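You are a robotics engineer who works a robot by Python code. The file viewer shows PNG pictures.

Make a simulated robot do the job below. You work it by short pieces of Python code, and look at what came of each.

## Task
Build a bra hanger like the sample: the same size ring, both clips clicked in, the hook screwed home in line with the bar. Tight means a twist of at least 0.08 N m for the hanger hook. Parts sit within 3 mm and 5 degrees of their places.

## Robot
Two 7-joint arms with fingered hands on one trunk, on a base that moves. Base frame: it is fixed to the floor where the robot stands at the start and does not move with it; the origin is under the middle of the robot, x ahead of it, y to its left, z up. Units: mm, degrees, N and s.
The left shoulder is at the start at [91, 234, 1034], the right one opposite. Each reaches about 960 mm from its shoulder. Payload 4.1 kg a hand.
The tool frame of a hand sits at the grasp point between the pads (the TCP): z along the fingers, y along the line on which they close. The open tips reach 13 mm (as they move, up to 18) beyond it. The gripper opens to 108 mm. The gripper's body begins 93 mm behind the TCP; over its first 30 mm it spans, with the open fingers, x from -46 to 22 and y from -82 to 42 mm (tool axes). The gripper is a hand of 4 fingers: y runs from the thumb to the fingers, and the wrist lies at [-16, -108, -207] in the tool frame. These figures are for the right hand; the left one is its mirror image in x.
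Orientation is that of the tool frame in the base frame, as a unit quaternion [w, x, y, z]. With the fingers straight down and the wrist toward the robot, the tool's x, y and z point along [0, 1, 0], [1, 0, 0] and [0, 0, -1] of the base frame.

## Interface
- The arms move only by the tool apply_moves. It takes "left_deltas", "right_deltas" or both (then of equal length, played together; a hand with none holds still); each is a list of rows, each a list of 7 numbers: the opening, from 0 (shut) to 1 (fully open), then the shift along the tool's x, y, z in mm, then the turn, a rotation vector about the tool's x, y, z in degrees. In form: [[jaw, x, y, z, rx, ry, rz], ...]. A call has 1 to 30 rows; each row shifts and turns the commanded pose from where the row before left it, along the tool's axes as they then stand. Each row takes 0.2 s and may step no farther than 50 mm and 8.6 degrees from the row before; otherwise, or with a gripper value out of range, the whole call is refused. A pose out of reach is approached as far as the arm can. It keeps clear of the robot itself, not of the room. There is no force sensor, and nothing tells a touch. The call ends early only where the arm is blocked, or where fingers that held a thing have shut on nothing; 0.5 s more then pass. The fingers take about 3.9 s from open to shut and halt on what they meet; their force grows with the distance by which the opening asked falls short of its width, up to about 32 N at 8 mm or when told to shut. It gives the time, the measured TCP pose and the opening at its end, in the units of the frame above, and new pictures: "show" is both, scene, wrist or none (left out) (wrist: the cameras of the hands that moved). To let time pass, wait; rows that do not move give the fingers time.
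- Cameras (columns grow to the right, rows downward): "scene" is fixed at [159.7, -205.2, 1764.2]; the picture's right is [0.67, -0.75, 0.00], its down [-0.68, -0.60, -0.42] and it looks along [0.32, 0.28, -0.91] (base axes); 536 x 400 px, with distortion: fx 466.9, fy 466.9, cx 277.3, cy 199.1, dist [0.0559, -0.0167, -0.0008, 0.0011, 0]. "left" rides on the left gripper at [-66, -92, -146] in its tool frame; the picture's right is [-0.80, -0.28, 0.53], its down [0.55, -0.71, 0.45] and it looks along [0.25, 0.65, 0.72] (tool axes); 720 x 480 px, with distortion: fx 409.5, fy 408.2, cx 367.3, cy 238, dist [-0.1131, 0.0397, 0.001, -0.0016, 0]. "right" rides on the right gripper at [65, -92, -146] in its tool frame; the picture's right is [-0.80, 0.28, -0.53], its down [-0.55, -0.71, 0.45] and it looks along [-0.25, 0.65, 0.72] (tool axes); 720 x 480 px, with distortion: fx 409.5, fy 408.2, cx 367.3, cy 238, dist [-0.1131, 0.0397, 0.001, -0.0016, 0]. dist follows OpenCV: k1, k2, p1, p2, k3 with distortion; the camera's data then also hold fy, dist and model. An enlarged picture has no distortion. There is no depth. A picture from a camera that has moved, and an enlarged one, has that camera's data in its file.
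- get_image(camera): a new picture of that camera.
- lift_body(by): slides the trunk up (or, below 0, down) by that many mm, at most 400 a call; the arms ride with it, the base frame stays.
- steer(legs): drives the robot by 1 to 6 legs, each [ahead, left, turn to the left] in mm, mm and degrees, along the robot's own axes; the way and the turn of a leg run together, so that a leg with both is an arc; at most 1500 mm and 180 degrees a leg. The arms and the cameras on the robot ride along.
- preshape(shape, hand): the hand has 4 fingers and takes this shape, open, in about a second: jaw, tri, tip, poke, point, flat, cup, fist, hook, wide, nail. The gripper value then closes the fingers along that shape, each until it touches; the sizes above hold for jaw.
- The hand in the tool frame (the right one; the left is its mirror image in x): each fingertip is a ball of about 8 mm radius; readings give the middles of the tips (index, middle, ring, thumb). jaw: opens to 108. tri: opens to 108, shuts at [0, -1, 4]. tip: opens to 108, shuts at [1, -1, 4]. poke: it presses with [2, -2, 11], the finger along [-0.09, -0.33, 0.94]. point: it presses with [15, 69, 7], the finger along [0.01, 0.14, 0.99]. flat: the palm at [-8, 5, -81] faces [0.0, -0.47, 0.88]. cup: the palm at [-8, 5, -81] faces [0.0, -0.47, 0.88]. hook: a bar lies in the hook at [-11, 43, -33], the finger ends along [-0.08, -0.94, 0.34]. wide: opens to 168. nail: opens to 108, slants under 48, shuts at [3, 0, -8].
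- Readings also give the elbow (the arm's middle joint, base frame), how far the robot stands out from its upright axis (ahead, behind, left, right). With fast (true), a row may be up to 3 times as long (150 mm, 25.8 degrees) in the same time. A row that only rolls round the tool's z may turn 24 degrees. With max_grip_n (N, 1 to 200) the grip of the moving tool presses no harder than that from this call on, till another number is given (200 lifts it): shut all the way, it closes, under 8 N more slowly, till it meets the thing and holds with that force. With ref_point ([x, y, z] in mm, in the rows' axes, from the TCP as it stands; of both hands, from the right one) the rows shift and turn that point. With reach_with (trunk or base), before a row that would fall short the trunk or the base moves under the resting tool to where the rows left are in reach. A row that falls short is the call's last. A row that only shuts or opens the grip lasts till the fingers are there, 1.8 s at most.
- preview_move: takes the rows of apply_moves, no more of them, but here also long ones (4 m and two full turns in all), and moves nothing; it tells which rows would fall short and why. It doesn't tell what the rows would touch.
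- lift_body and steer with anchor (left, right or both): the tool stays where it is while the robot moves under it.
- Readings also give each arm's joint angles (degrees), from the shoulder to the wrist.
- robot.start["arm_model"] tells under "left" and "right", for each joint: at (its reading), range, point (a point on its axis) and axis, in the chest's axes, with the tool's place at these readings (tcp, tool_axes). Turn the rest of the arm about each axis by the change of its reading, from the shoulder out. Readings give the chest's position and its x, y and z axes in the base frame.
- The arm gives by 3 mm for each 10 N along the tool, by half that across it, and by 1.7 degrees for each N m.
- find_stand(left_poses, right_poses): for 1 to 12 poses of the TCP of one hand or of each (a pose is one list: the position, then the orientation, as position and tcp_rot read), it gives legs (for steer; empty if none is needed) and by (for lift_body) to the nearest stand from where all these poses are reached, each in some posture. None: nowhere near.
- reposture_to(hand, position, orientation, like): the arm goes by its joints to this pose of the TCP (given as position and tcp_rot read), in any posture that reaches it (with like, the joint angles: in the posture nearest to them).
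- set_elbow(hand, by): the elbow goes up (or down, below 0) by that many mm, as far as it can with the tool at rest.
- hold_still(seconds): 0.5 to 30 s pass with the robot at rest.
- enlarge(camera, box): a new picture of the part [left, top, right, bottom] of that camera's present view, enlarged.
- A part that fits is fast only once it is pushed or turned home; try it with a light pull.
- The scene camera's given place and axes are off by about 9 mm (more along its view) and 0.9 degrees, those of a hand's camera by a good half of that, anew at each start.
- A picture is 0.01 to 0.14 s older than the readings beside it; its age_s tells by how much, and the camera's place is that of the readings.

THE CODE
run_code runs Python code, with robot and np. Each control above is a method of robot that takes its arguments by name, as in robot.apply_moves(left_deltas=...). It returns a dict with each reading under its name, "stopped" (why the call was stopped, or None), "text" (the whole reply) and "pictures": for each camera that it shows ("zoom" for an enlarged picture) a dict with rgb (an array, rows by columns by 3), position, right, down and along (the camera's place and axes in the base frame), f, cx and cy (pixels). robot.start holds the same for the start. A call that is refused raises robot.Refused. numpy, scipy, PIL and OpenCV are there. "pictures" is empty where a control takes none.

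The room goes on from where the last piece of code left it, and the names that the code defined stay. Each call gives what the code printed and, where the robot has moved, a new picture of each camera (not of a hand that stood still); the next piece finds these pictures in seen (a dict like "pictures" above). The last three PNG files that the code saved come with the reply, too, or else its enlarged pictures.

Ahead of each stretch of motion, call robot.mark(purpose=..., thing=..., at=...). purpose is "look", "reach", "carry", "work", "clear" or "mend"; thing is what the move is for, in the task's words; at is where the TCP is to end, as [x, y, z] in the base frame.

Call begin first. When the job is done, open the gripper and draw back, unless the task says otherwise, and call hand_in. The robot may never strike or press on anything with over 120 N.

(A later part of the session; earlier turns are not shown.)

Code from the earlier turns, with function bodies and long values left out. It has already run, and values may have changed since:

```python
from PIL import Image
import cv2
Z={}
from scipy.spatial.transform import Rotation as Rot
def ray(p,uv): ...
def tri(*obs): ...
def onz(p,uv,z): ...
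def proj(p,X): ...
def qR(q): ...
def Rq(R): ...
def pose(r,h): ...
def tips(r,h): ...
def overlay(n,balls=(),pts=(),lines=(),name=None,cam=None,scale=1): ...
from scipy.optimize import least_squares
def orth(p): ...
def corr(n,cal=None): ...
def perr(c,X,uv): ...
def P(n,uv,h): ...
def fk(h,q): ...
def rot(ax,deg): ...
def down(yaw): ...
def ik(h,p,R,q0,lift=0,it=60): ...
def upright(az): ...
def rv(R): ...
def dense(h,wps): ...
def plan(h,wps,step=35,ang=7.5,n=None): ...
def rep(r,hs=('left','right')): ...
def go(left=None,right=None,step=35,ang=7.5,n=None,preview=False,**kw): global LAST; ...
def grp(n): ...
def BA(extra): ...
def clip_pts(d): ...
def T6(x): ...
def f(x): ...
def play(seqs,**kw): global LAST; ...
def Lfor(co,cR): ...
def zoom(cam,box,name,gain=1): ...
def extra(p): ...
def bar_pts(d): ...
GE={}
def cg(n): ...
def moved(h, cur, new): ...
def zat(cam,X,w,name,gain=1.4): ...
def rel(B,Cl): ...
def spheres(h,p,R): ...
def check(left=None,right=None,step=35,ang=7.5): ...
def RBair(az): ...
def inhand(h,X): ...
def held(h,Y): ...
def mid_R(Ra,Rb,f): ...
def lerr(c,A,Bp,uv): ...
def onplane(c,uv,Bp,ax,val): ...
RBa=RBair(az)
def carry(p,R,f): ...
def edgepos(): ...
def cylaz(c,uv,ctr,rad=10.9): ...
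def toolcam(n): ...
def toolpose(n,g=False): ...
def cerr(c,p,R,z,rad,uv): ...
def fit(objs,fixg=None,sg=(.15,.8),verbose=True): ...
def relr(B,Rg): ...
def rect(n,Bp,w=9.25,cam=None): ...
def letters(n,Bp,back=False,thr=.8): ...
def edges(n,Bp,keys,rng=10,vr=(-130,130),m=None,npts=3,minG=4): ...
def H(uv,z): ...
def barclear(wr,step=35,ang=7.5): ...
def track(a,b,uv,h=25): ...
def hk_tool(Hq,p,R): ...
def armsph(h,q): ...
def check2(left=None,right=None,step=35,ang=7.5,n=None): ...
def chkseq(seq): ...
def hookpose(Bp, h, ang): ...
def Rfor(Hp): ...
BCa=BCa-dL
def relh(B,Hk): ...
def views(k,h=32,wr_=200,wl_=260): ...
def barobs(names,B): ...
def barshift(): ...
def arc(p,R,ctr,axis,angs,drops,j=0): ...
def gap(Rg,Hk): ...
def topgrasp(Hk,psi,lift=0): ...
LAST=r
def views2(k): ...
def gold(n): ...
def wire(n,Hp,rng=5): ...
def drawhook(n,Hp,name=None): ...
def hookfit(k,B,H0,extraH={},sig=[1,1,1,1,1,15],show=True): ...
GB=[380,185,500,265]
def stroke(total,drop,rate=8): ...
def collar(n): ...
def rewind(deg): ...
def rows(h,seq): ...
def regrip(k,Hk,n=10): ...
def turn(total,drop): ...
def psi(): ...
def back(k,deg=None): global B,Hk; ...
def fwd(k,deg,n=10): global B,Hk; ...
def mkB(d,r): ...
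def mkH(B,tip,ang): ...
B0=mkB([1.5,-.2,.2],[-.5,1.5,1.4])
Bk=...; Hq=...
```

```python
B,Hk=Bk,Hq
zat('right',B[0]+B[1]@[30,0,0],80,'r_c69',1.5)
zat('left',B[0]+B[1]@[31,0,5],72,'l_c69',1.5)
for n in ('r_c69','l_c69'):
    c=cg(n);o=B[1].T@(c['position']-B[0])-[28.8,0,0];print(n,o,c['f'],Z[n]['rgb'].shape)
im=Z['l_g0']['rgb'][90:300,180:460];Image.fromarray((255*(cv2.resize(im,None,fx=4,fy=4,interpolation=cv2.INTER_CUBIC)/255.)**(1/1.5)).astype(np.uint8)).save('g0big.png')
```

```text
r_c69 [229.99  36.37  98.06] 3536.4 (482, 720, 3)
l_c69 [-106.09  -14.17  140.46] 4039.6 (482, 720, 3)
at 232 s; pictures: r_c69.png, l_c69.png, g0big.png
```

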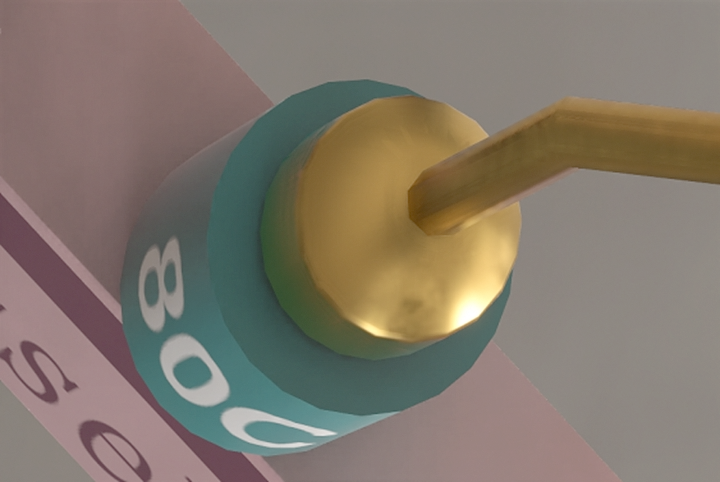

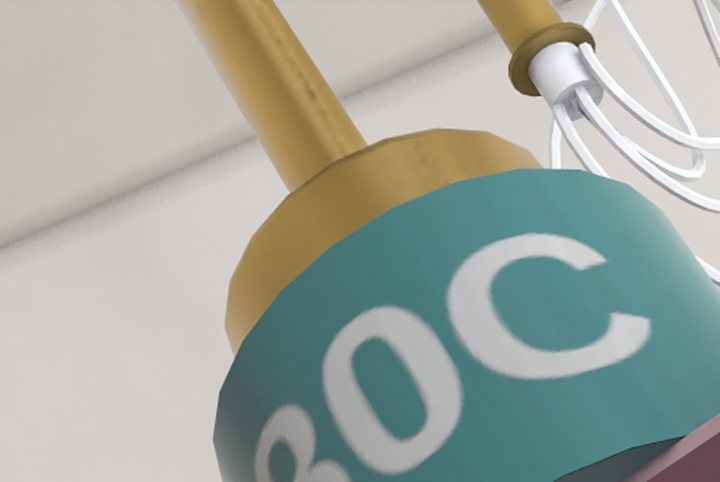

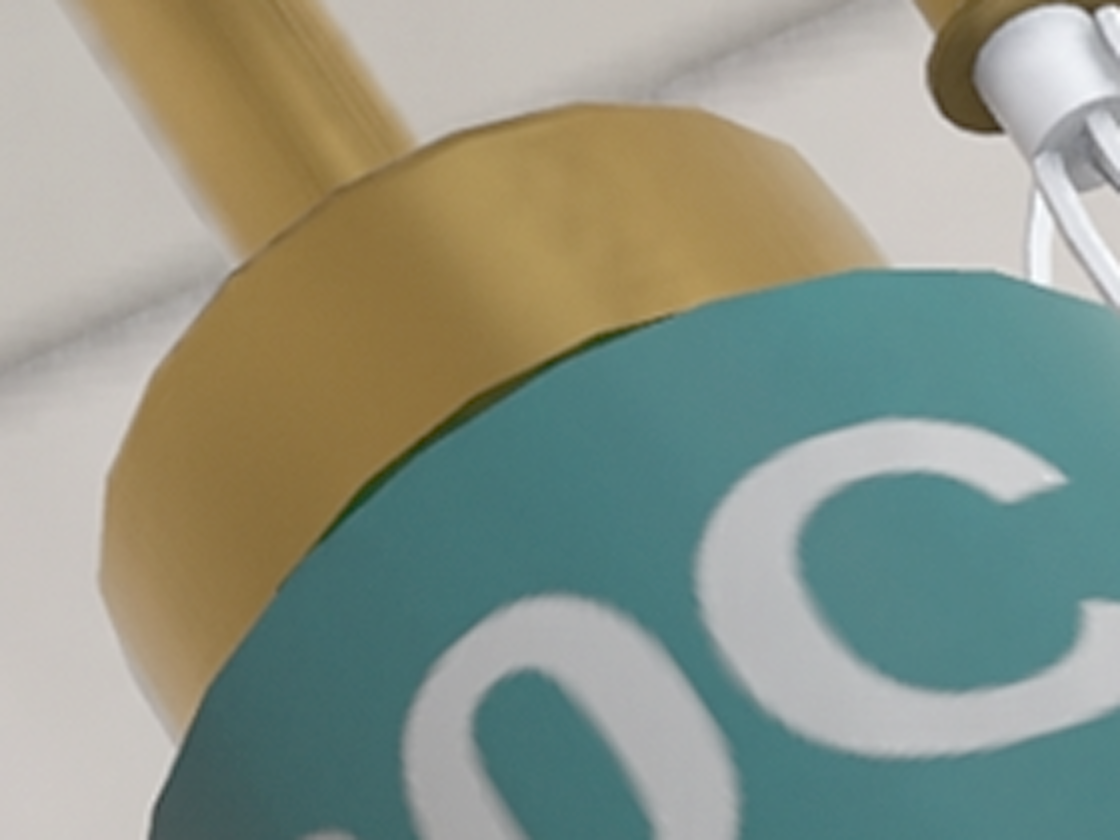

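```python
obs={'r_c69':{'rt':[(209,240),(211,196),(226,154),(253,119),(288,94),(327,81),(368,79),(406,90),(512,283),(498,332),(471,372),(436,398),(396,412),(356,415),(312,405)],
 'cb':[(261,232),(263,200),(276,170),(268,280),(290,317),(315,342),(345,356),(376,359),(408,355)],
 'ct':[(352,107),(380,97),(410,96),(440,101),(468,117),(490,136),(521,210),(520,243),(510,277),(492,305),(467,328),(438,340),(407,342),(377,334),(347,317),(322,290),(305,255),(298,220),(299,186),(311,155),(329,127)],
 'rb':[(122,295),(123,255),(126,335),(143,378),(172,415),(207,440),(247,454),(288,456)]},
 'l_c69':{'rt':[(213,440),(218,392),(242,340),(283,285),(338,239),(399,203),(462,179),(523,168),(580,169),(630,185)],
 'ct':[(224,322),(229,284),(250,240),(288,196),(335,163),(388,139),(440,127),(490,132),(529,152)]}}
def gapfit(obs,B,Hk):
    Rr_=B[1][:,[1,2,0]];p0=B[0]+B[1]@[28.8,0,0]
    def f(x):
        pr=p0+Rr_@x[:3];pc=pr+Rr_@x[3:6];R_,rc,h,H=x[6:10];Rt=Rr_@Rot.from_rotvec(np.radians([x[10],x[11],0])).as_matrix();res=[]
        for n,o in obs.items():
            c=cg(n)
            for k,uvs in o.items():
                p,R,z,rad={'rt':(pr,Rr_,0,R_),'rb':(pr,Rr_,-H,R_),'cb':(pc,Rt,0,rc),'ct':(pc,Rt,h,rc)}[k]
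                off=np.array([x[12]*c['right']+x[13]*c['down']])[0] if n[0]=='l' else 0
                res+=[cerr(c,p+off,R,z,rad,w)/.08 for w in uvs]
        return np.r_[res,(h-6)/.1,(H-16)/.3,x[10]/1.,x[11]/1.,x[12]/.5,x[13]/.5]
    s=least_squares(f,[0,0,0,0,0,1,11,8,6,16,0,0,0,0],loss='soft_l1');J=s.jac;sd=np.sqrt(np.diag(np.linalg.inv(J.T@J)))
    print('ring top (left,front,up)',s.x[:3],'collar rel',s.x[3:6],'+-',sd[3:6],'R rc h H',s.x[6:10],s.x[10:],'rms',np.sqrt((s.fun**2).mean()))
gapfit(obs,B,Hk)
```

```text
ring top (left,front,up) [0.14 0.23 0.66] collar rel [ 0.01 -0.54  0.54] +- [0.05 0.07 0.1 ] R rc h H [11.05  7.99  5.99 16.26] [ 2.9  -0.26  0.21  0.71] rms 1.125068858196717
at 232 s; pictures: none, as the robot has not moved
```

```python
def look(k,ang,tip=-8,show=False):
    global B,Hk
    B=B0;views2(k);zoom('left',GB,'l_g%s'%k,1.5);zat('right',B[0]+B[1]@[30,0,0],80,'r_c%s'%k,1.5)
    for n in ('l_%s'%k,'r_%s'%k): GE.pop(grp(n),None)
    B,Hk=hookfit(k,B0,mkH(B0,tip,ang),show=show);print('collar',collar('l_g%s'%k),'psi',psi())
r=play({'right':rewind(173-psi())})
look(70,26)
```

```text
t 236.4 stopped None
right [ 471.8  239.8 1131. ] err [-0.36 -0.98  3.01] [ 0.18 -0.02 -0.1 ] w 22.2 tips [[9.0, 18.4, 3.4], [-8.7, 18.4, 3.6], [-27.1, -6.3, -59.8], [-1.0, -20.1, 3.3]] q [97.7, -3.8, -72.1, 55.3, 129.8, -94.8, -93.0] el [435.2, -57.9, 1375.6]
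  groups {'l[329.9 299.3 912.9]': array([ 0.02,  0.05,  0.06, -2.18, -0.64, -1.7 ]), 'r[ 560.9  170.4 1277.4]': array([ 0.03, -0.31,  0.1 , -0.11, -0.17, -0.25])}
[8, 8] [12, 9, 5]
bar vs level [-0.49  0.    0.63] [-0.66  1.64  0.44]
hook tip (up,left,front) [-7.31  0.71  0.05] lean left,front [-0.58  0.3 ] open side angle 26.2
loop top in tool [ 1.58  3.16 23.31] axis [ 0.06  0.01 -1.  ] open side [-1.    0.02 -0.06] tool-cmd [0.36 0.44 3.2 ]
collar (np.float64(3.585266233661753), 24) psi 172.99636903283178
at 236 s; pictures: scene, right, left, s_70.png, l_g70.png, r_c70.png
```

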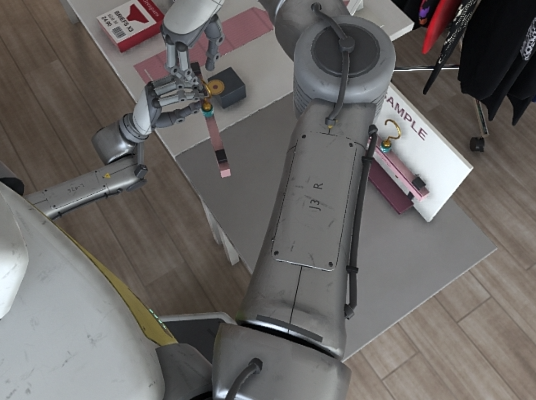

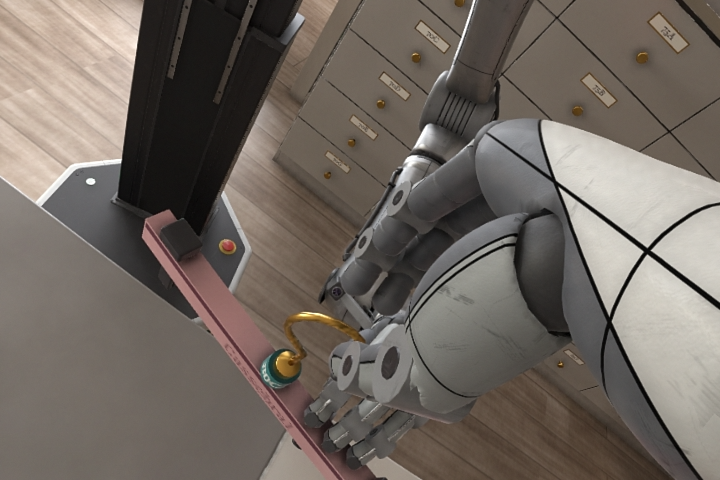

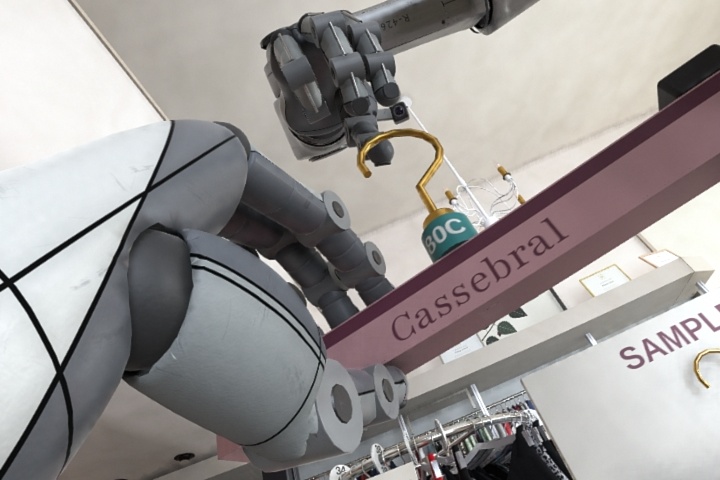

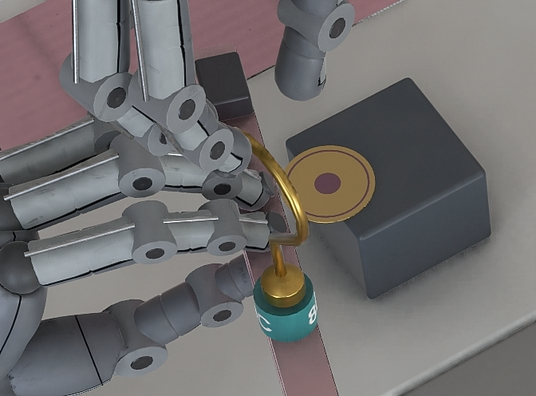

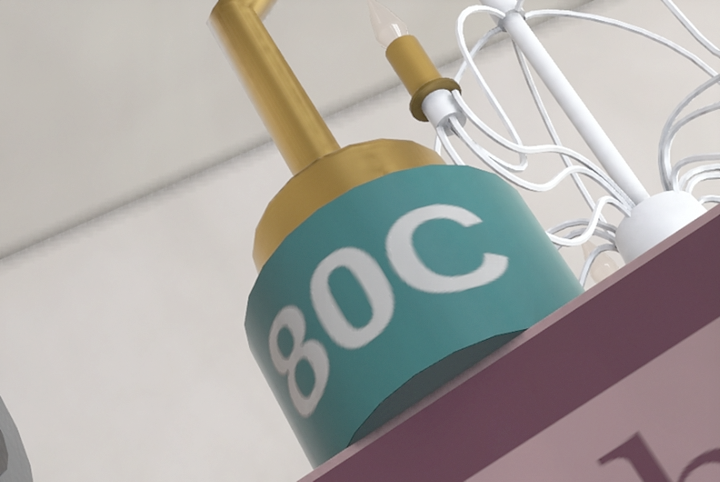

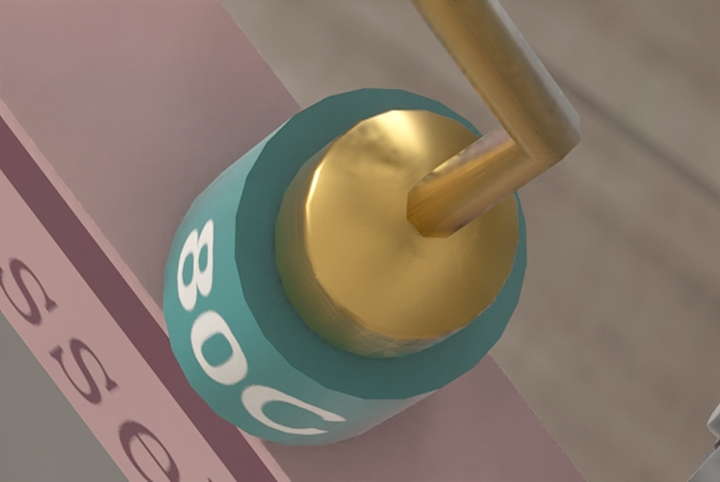

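```python
regrip(70,Hk,10);print(psi())
turn(psi()+9,0.45)
look(71,-152)
```

```text
regrip [ 1.18  3.26 19.81] -1.4
t 239.2 stopped None
right [ 469.4  238.4 1111. ] err [ 1.42 -0.83  2.62] [-0.17  0.12 -0.43] w 0.2 tips [[9.1, 5.1, 4.9], [-9.4, 7.3, 4.0], [-28.0, -7.3, -64.1], [0.8, -8.6, 2.9]] q [96.4, -4.7, -73.9, 55.1, 129.3, -94.1, -94.7] el [432.1, -52.4, 1367.1]
174.3866975314406
t 244.8 stopped None
right [ 468.9  238.8 1110.5] err [-0.45 -0.23  2.62] [ 0.28 -0.24 -0.22] w 0.2 tips [[10.0, 4.7, 5.4], [-9.0, 7.8, 4.7], [-26.9, -5.2, -71.1], [0.8, -8.6, 2.9]] q [106.2, 1.5, -92.0, 102.2, 69.9, -90.4, 133.1] el [435.7, -71.3, 1433.7]
  resid r_71 ('Lfb', 'Rfb') [1.01 0.99 0.96]
  groups {'l[328.9 299.6 912.8]': array([ 0.25, -0.13,  0.  , -1.02, -0.  , -1.02]), 'r[ 394.2  324.  1257.7]': array([-0.1 , -0.06, -0.06,  0.13, -0.43, -0.42])}
[8, 8] [10, 6, 4]
bar vs level [ 0.54 -0.9  -0.33] [-0.87 -0.1   0.09]
hook tip (up,left,front) [-8.09 -0.39  0.58] lean left,front [ 0.74 -1.04] open side angle -150.4
loop top in tool [ 0.14 -0.5   3.12] axis [-0.03 -0.01 -1.  ] open side [-0.99  0.12  0.03] tool-cmd [-0.97 -0.1   3.58]
collar (np.float64(3.134740529516128), 24) psi -8.998871967550658
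at 245 s; pictures: scene, right, left, s_71.png, l_g71.png, r_c71.png
```

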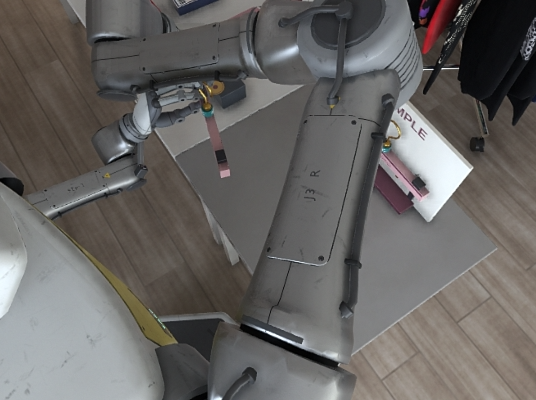

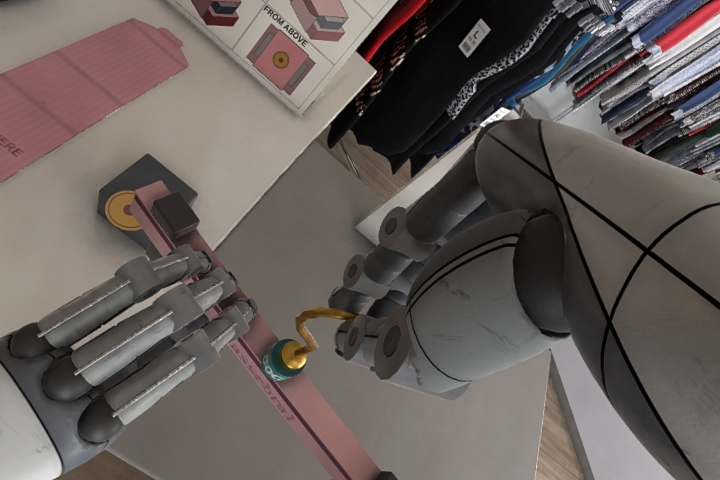

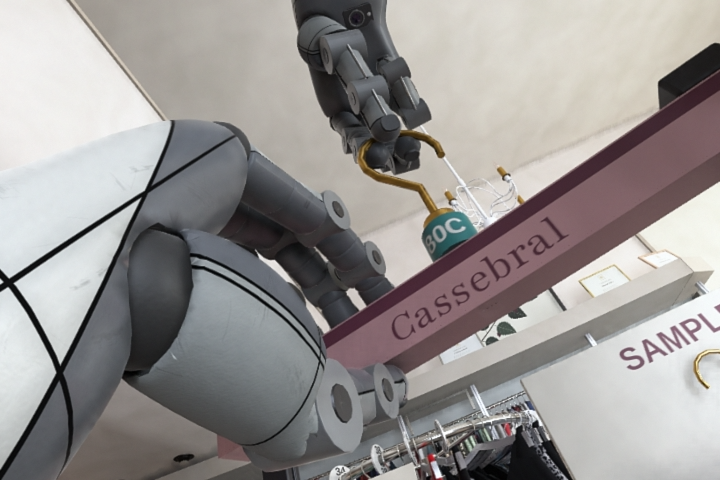

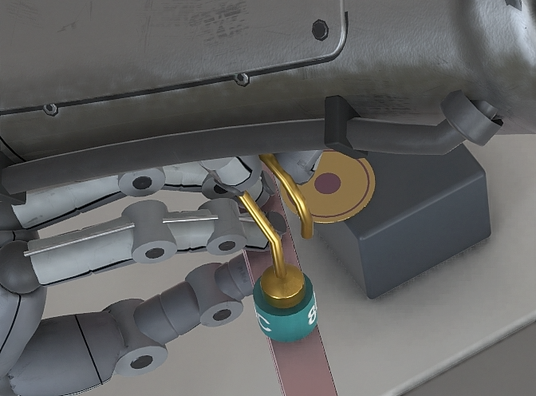

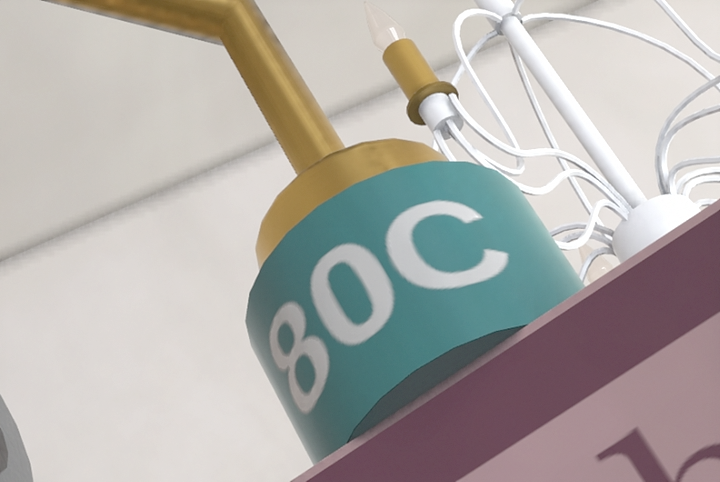

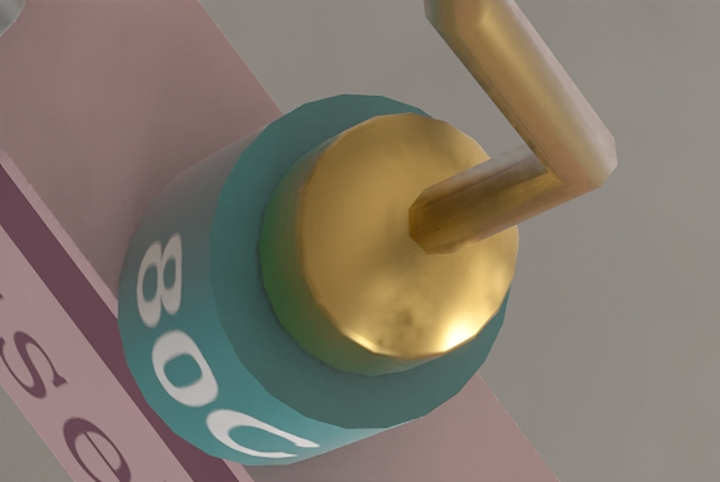

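```python
zat('left',B[0]+B[1]@[28,0,5],76,'l_c71',1.5)
def gapauto(nr,nl,B,init,save=True):
    Rr_=B[1][:,[1,2,0]];p0=B[0]+B[1]@[28.8,0,0]
    def geo(x,n):
        c=cg(n);pr=p0+Rr_@x[:3]+((x[12]*c['right']+x[13]*c['down']) if n[0]=='l' else 0);pc=pr+Rr_@x[3:6];R_,rc,h,H=x[6:10];Rt=Rr_@Rot.from_rotvec(np.radians([x[10],x[11],0])).as_matrix()
        return c,{'rt':(pr,Rr_,0,R_),'rb':(pr,Rr_,-H,R_),'cb':(pc,Rt,0,rc),'ct':(pc,Rt,h,rc)}
    def f(x,obs):
        res=[]
        for n,o in obs.items():
            c,G=geo(x,n)
            for k,uvs in o.items(): res+=[cerr(c,*G[k],w)/.08 for w in uvs]
        return np.r_[res,(x[8]-6)/.05,(x[9]-16)/.3,x[10]/.7,x[11]/.7,x[12]/.5,x[13]/.5,(x[6]-11)/.1,(x[7]-8)/.1,x[3]/1,x[4]/1,x[5]/2]
    x=least_squares(f,[0,0,0,0,0,.3,11,8,6,16,0,0,0,0],args=(init,),loss='soft_l1').x
    for rg in (7,4):
        obs={}
        for n in (nr,nl):
            c,G=geo(x,n);im=cv2.GaussianBlur(Z[n]['rgb'].astype(np.float32),(0,0),1.1);im=np.log(im+12);o=Rr_.T@(c['position']-p0);a0=np.arctan2(o[1],o[0]);obs[n]={}
            spec={'r':{'rt':list(range(-30,31,15))+[95,105,115,125,-95,-105,-115,-125],'rb':range(-75,76,15),'cb':range(-75,76,15),'ct':range(100,261,16)},'l':{'rt':range(-72,73,12),'ct':[-70,-60,-50,-40,-30,30,40,50,60],'rb':range(-24,25,12)}}[n[0]]
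            for k,angs in spec.items():
                p,R,z,rad=G[k];obs[n][k]=[]
                for a in a0+np.radians(list(angs)):
                    q=proj(c,p+np.array([[rad*np.cos(b),rad*np.sin(b),z] for b in (a,a+.01)])@R.T);d=q[1]-q[0];d/=np.linalg.norm(d);nn=np.array([-d[1],d[0]])
                    if not(8<q[0,0]<712 and 8<q[0,1]<474): continue
                    s=np.arange(-rg,rg+.01,.25);pr_=0
                    for t in (-3,-1.5,0,1.5,3):
                        L=(q[0]+t*d+s[:,None]*nn).astype(np.float32);pr_=pr_+cv2.remap(im,L[None,:,0],L[None,:,1],cv2.INTER_CUBIC)[0]
                    g=np.linalg.norm(pr_[4:]-pr_[:-4],axis=1);i=np.argmax(g)
                    if 0<i<len(g)-1: obs[n][k].append(tuple(q[0]+s[i+2]*nn))
        s=least_squares(f,x,args=(obs,),loss='soft_l1');x=s.x
    sd=np.sqrt(np.diag(np.linalg.inv(s.jac.T@s.jac)))
    print('ring top (left,front,up)',x[:3],'collar rel',x[3:6],'+-',sd[3:6],'R rc h H',x[6:10],x[10:],'rms',round(np.sqrt((s.fun**2).mean()),2))
    if save:
        ims=[]
        for n in (nr,nl):
            im=(255*(Z[n]['rgb']/255.)**(1/1.5)).astype(np.uint8).copy()
            for k,uvs in obs[n].items():
                for w in uvs: cv2.circle(im,(int(round(w[0])),int(round(w[1]))),2,(255,0,0),-1)
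            ims.append(im)
        Image.fromarray(np.hstack(ims)).save('gap.png')
    return x
gapauto('r_c69','l_g69',hookfit(69,B0,mkH(B0,-7.6,26),show=False)[0],{'r_c69':{'rt':[(209,240),(327,81),(396,412),(498,332)],'ct':[(410,96),(521,210),(467,328)]},'l_g69':{'rt':[(234,325),(300,225),(430,163)]}},False)
gapauto('r_c71','l_g71',B,{'r_c71':{'rt':[(211,250),(342,95),(385,427),(490,355)],'ct':[(410,113),(518,240),(460,346)]},'l_g71':{'rt':[(246,322),(310,220),(440,161)]}})
```

```text
resid r_69 ('Lfb', 'Rfb') [0.88 0.87 0.85]
  groups {'l[329.9 299.7 912.8]': array([ 0.24, -0.17, -0.04, -0.77, -0.37, -1.61]), 'r[ 402.8  331.3 1261.5]': array([-0.05, -0.08, -0.02,  0.01, -0.84, -0.89])}
[8, 8] [11, 6, 2]
bar vs level [ 0.89 -0.14 -0.35] [-0.52 -0.4   1.51]
hook tip (up,left,front) [-7.83  0.52  0.81] lean left,front [-0.31 -1.91] open side angle 26.3
loop top in tool [ 1.01 -0.05  7.3 ] axis [-0.03  0.   -1.  ] open side [ 0.99 -0.15 -0.03] tool-cmd [0.44 0.96 8.37]
ring top (left,front,up) [0.19 0.34 0.88] collar rel [ 0.03 -0.57  0.57] +- [0.04 0.06 0.08] R rc h H [10.9   7.9   5.99 16.73] [0.97 0.2  0.42 0.82] rms 0.85
ring top (left,front,up) [0.36 0.54 1.13] collar rel [ 0.03 -0.57  0.29] +- [0.04 0.05 0.08] R rc h H [10.93  7.91  6.   15.85] [0.6  0.22 0.69 0.86] rms 0.77
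at 245 s; pictures: l_c71.png, gap.png
```

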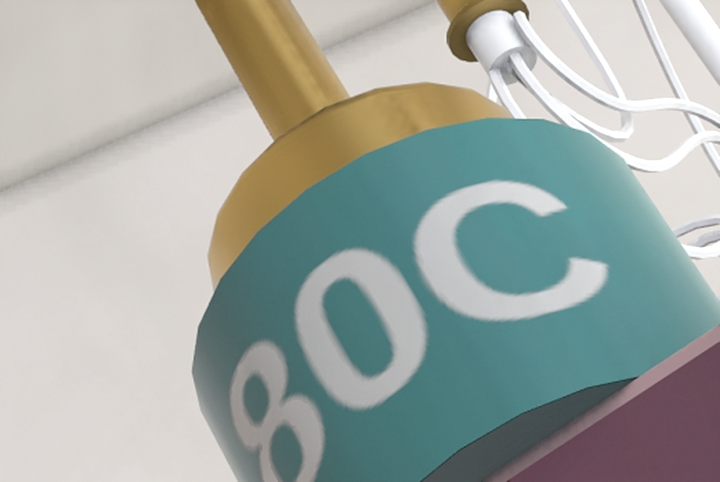

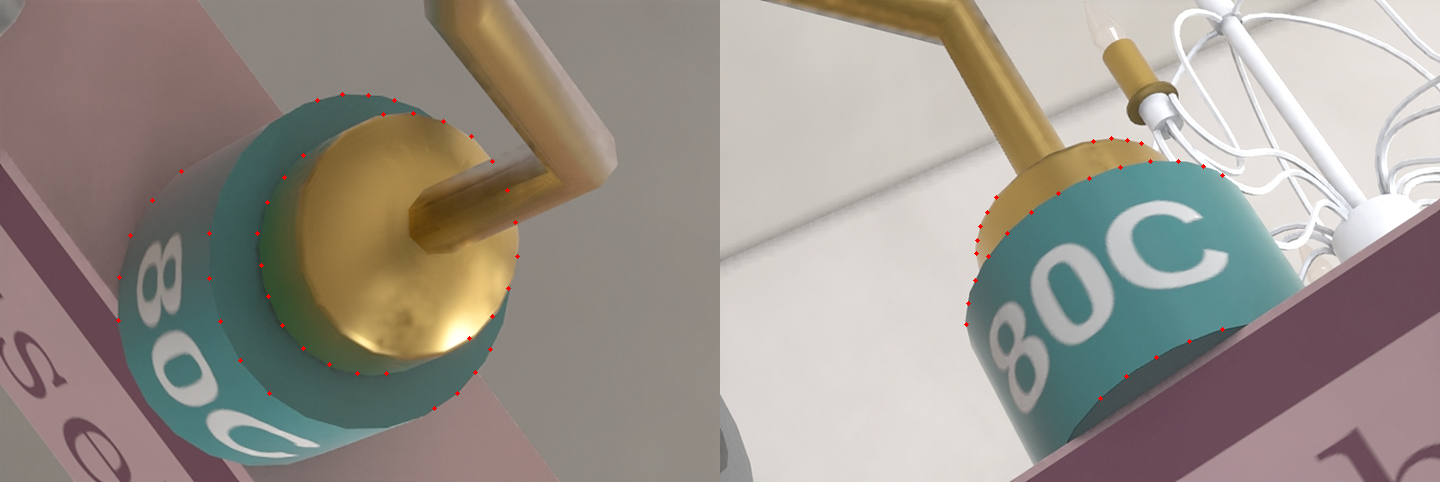

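```python
r=play({'right':rewind(175-psi())})
look(72,-150)
p,R=toolpose('r_72',True);o=R.T@Hk[1][:,0];print('a',np.degrees(np.arctan(o[1]/o[0])), LAST['right_joint angles'])
print([j['range'] for j in robot.start['arm_model']['right']['joints']] if 'joints' in robot.start['arm_model']['right'] else robot.start['arm_model']['right'])
```

```text
t 249.3 stopped None
right [ 469.6  238.3 1128.2] err [-0.4  -1.36  4.34] [ 0.39  0.17 -0.32] w 22.4 tips [[8.3, 19.8, 4.1], [-9.5, 18.5, 3.8], [-27.3, -7.4, -60.4], [-1.0, -19.1, 2.7]] q [98.4, -4.2, -74.3, 54.8, 131.5, -94.5, -95.6] el [432.9, -55.5, 1384.2]
  resid r_72 ('k5', 'k6') [-0.76]
  groups {'l[329.1 299.6 912.4]': array([ 0.07,  0.01,  0.05, -2.39, -0.81, -0.65]), 'r[ 560.6  170.3 1273.3]': array([-0.13, -0.29,  0.06, -0.06,  0.82, -0.53])}
[8, 8] [12, 8, 7]
bar vs level [ 0.49  0.36 -0.21] [-0.46  1.8   0.6 ]
hook tip (up,left,front) [-7.6  -0.52  0.07] lean left,front [1.02 0.94] open side angle -151.0
loop top in tool [-1.98  0.5  18.71] axis [ 0.02  0.01 -1.  ] open side [ 1.   -0.05  0.02] tool-cmd [0.56 0.03 3.67]
collar (np.float64(3.2548807746895307), 24) psi 174.99873503163764
a -2.7005001050619297 [98.4, -4.2, -74.3, 54.8, 131.5, -94.5, -95.6]
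{'at': [72.5, 76.14, -20.18, 114.87, 84.17, -107.42, 50.26], 'range': [[-66.0, 170.0], [-23.0, 147.0], [-147.0, 147.0], [2.0, 144.0], [-164.0, 164.0], [-115.0, 115.0], [-172.0, 172.0]], 'point': [[65.7, -164.9, 0.7], [86.4, -233.9, 15.4], [142.9, -333.2, 27.8], [292.3, -551.9, 79.3], [345.7, -493.7, 156.1], [453.4, -370.4, 323.1], [486.8, -370.5, 279.4]], 'axis': [[-0.0012, -0.9551, 0.2963], [-0.2969, -0.2826, -0.9121], [0.4915, -0.8642, 0.1077], [-0.666, -0.2933, 0.6859], [0.3024, 0.7344, 0.6077], [0.6107, -0.6387, 0.468], [0.6077, -0.0009, -0.7941]], 'slides': [False, False, False, False, False, False, False], 'tcp': [563.2, -354.5, 116.9], 'tool_axes': [[-0.0001, 1.0, -0.0011], [1.0, 0.0001, 0.0074], [0.0074, -0.0011, -1.0]]}
at 249 s; pictures: scene, right, left, s_72.png, l_g72.png, r_c72.png
```

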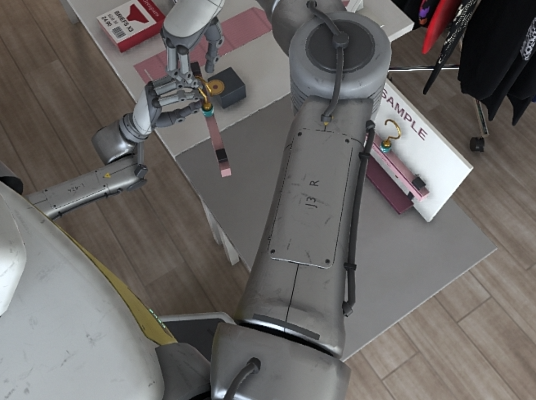

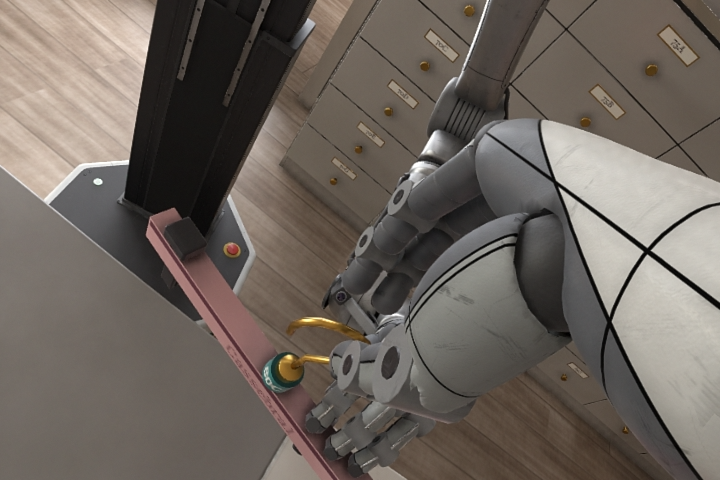

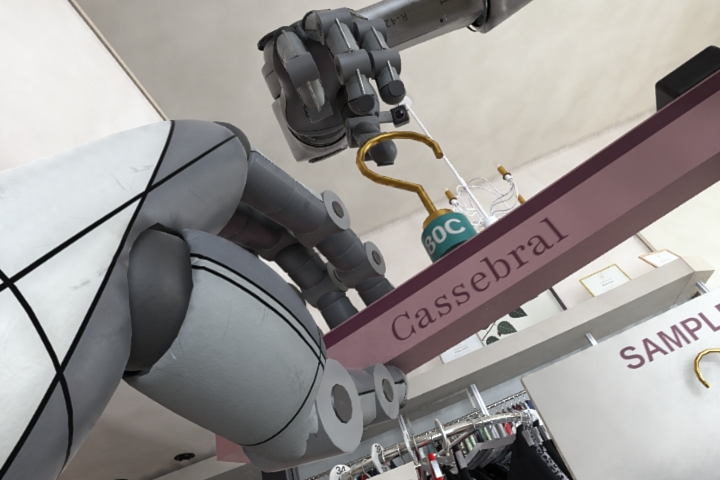

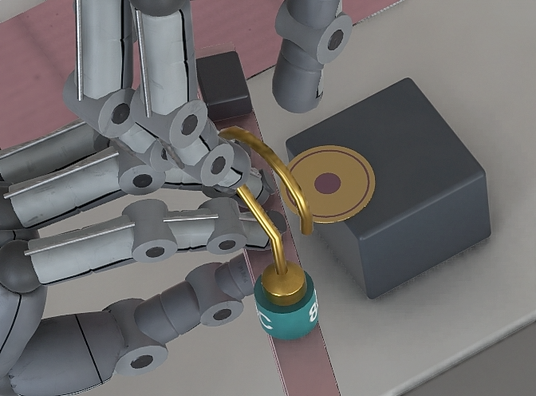

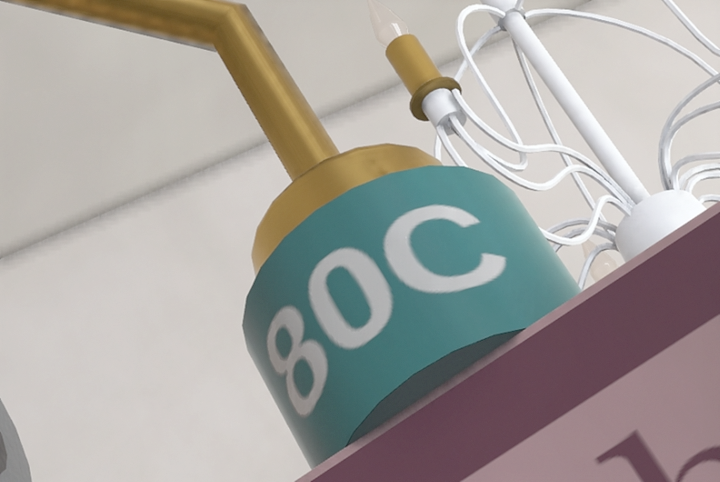

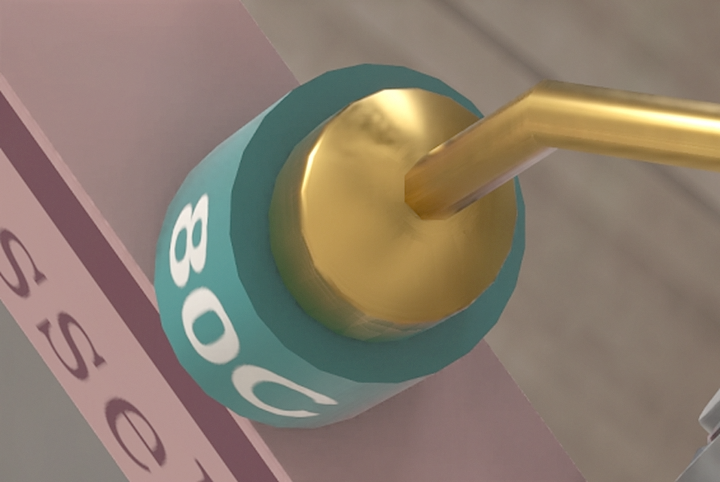

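```python
regrip(72,Hk,10);print(psi())
turn(45,0.1)
look(73,-190,show=True)
```

```text
regrip [-2.38  0.6  15.21] -2.7
t 251.5 stopped None
right [ 470.4  241.8 1113.1] err [1.42 0.31 4.51] [ 0.42  0.05 -0.11] w 0.1 tips [[10.7, 6.9, 5.2], [-10.5, 7.8, 3.8], [-27.1, -7.0, -60.5], [1.2, -9.2, 2.4]] q [97.4, -6.6, -74.2, 51.8, 129.7, -96.3, -99.0] el [429.0, -40.6, 1373.3]
177.69887866353304
t 253.6 stopped None
right [ 468.3  241.6 1112.5] err [-0.9  -0.37  4.04] [ 0.04  0.12 -0.29] w 0.1 tips [[9.5, 5.7, 4.9], [-9.3, 6.4, 3.3], [-26.9, -4.2, -71.4], [1.2, -9.2, 2.4]] q [99.1, 9.9, -83.8, 80.1, 130.9, -57.1, -55.8] el [461.6, -138.3, 1412.1]
  resid l_73 ('k1', 'k2') [0.46]
  groups {'l[329.  299.9 912.4]': array([-0.  ,  0.06,  0.09, -2.04, -0.3 , -0.46]), 'r[ 488.8  136.6 1262.2]': array([-0.13, -0.36, -0.03, -0.21, -0.19, -0.5 ])}
[8, 8] [9, 6, 1]
bar vs level [-0.2   0.33  0.35] [-0.58  1.42  0.61]
hook tip (up,left,front) [-8.51 -0.17  1.14] lean left,front [0.39 0.22] open side angle 166.9
loop top in tool [1.4  0.12 4.66] axis [ 0.04 -0.02 -1.  ] open side [ 1.   -0.04  0.04] tool-cmd [0.23 0.02 3.32]
collar (np.float64(3.176248701214367), 24) psi 132.74615481640276
at 254 s; pictures: scene, right, left, r_c73.png, ov_r.png, ov_l.png
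```

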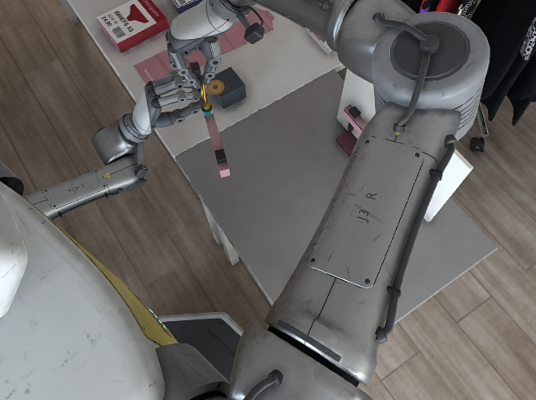

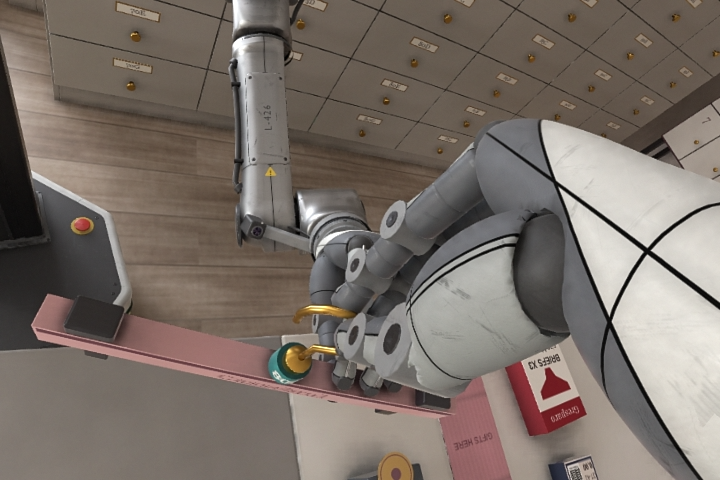

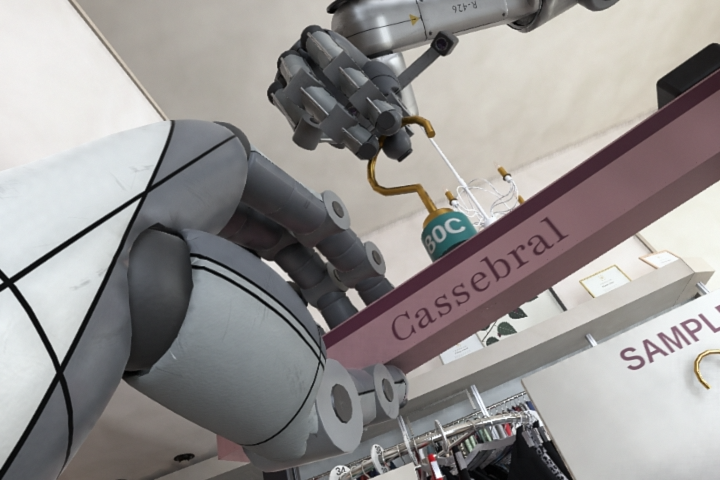

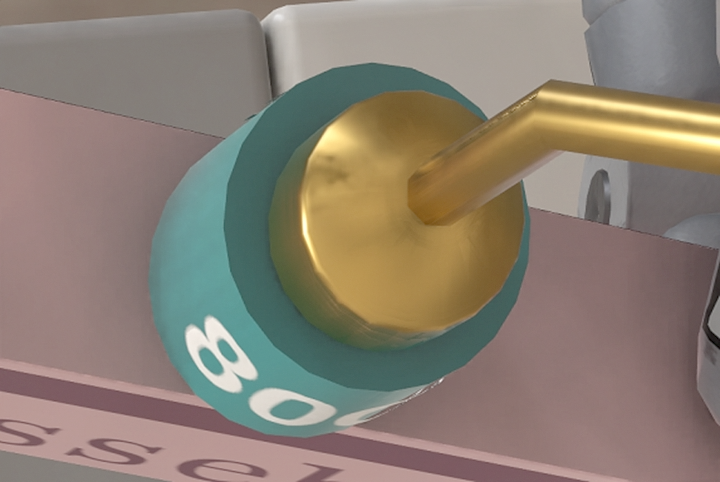

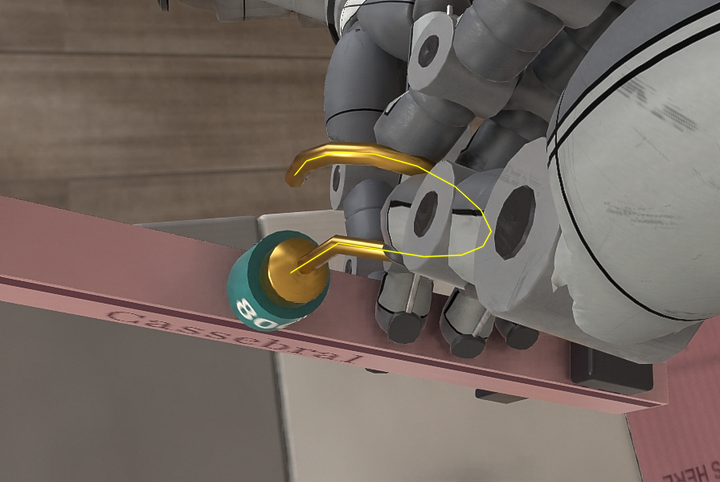

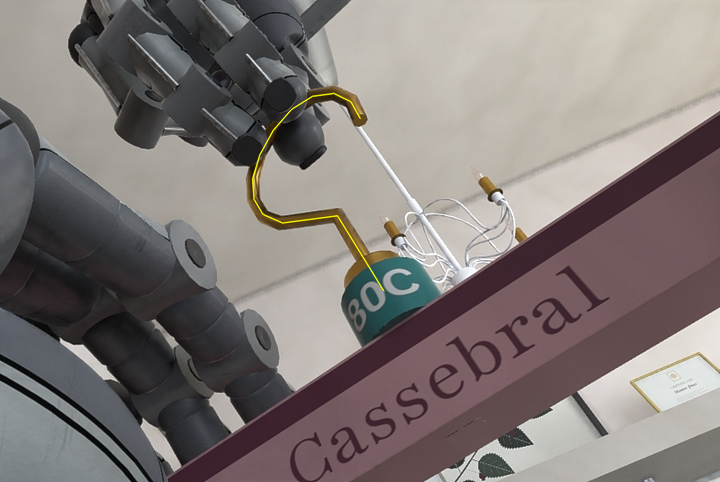

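```python
turn(140,0.3)
look(74,30,show=True)
```

```text
t 258.2 stopped None
right [ 469.5  240.7 1113.4] err [-0.86 -0.66  5.27] [ 0.27 -0.1   0.03] w 0.1 tips [[8.6, 4.3, 2.5], [-8.6, 10.3, 5.4], [-26.9, -4.2, -71.4], [0.7, -10.3, 4.0]] q [102.6, 1.6, -89.4, 102.2, 66.5, -93.3, 130.0] el [446.1, -80.9, 1412.1]
  resid l_74 ('stLb', 'stRb') [ 0.84 -0.27 -1.96]
  resid l_74 ('elb', 'k1') [1.6  0.09]
  resid l_74 ('k7', 'k8') [0.82]
  resid r_74 ('cone', 'elb') [ 0.46 -0.22]
  resid s_74 ('k3', 'k4') [0.69]
  groups {'l[329.7 301.1 914.7]': array([ 0.23,  0.14,  0.08,  2.  , -0.27, -1.84]), 'r[ 391.7  322.5 1260.4]': array([-0.18, -0.13,  0.02, -1.74,  0.38, -0.48])}
[2, 1] [5, 6, 1]
bar vs level [-2.55 -0.26  4.19] [-1.56  1.09  2.33]
hook tip (up,left,front) [-2.97  0.18  3.6 ] lean left,front [-0.29 -0.12] open side angle 60.9
loop top in tool [ 3.97 -3.39  1.82] axis [-0.01 -0.   -1.  ] open side [ 0.81 -0.58 -0.01] tool-cmd [-3.52  0.18  4.07]
numpy/_core/fromnumeric.py:3860: RuntimeWarning: Mean of empty slice.
  return _methods._mean(a, axis=axis, dtype=dtype,
numpy/_core/_methods.py:144: RuntimeWarning: invalid value encountered in scalar divide
  ret = ret.dtype.type(ret / rcount)
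collar (np.float64(nan), 0) psi -7.300143946670678
at 258 s; pictures: scene, right, left, r_c74.png, ov_r.png, ov_l.png
```

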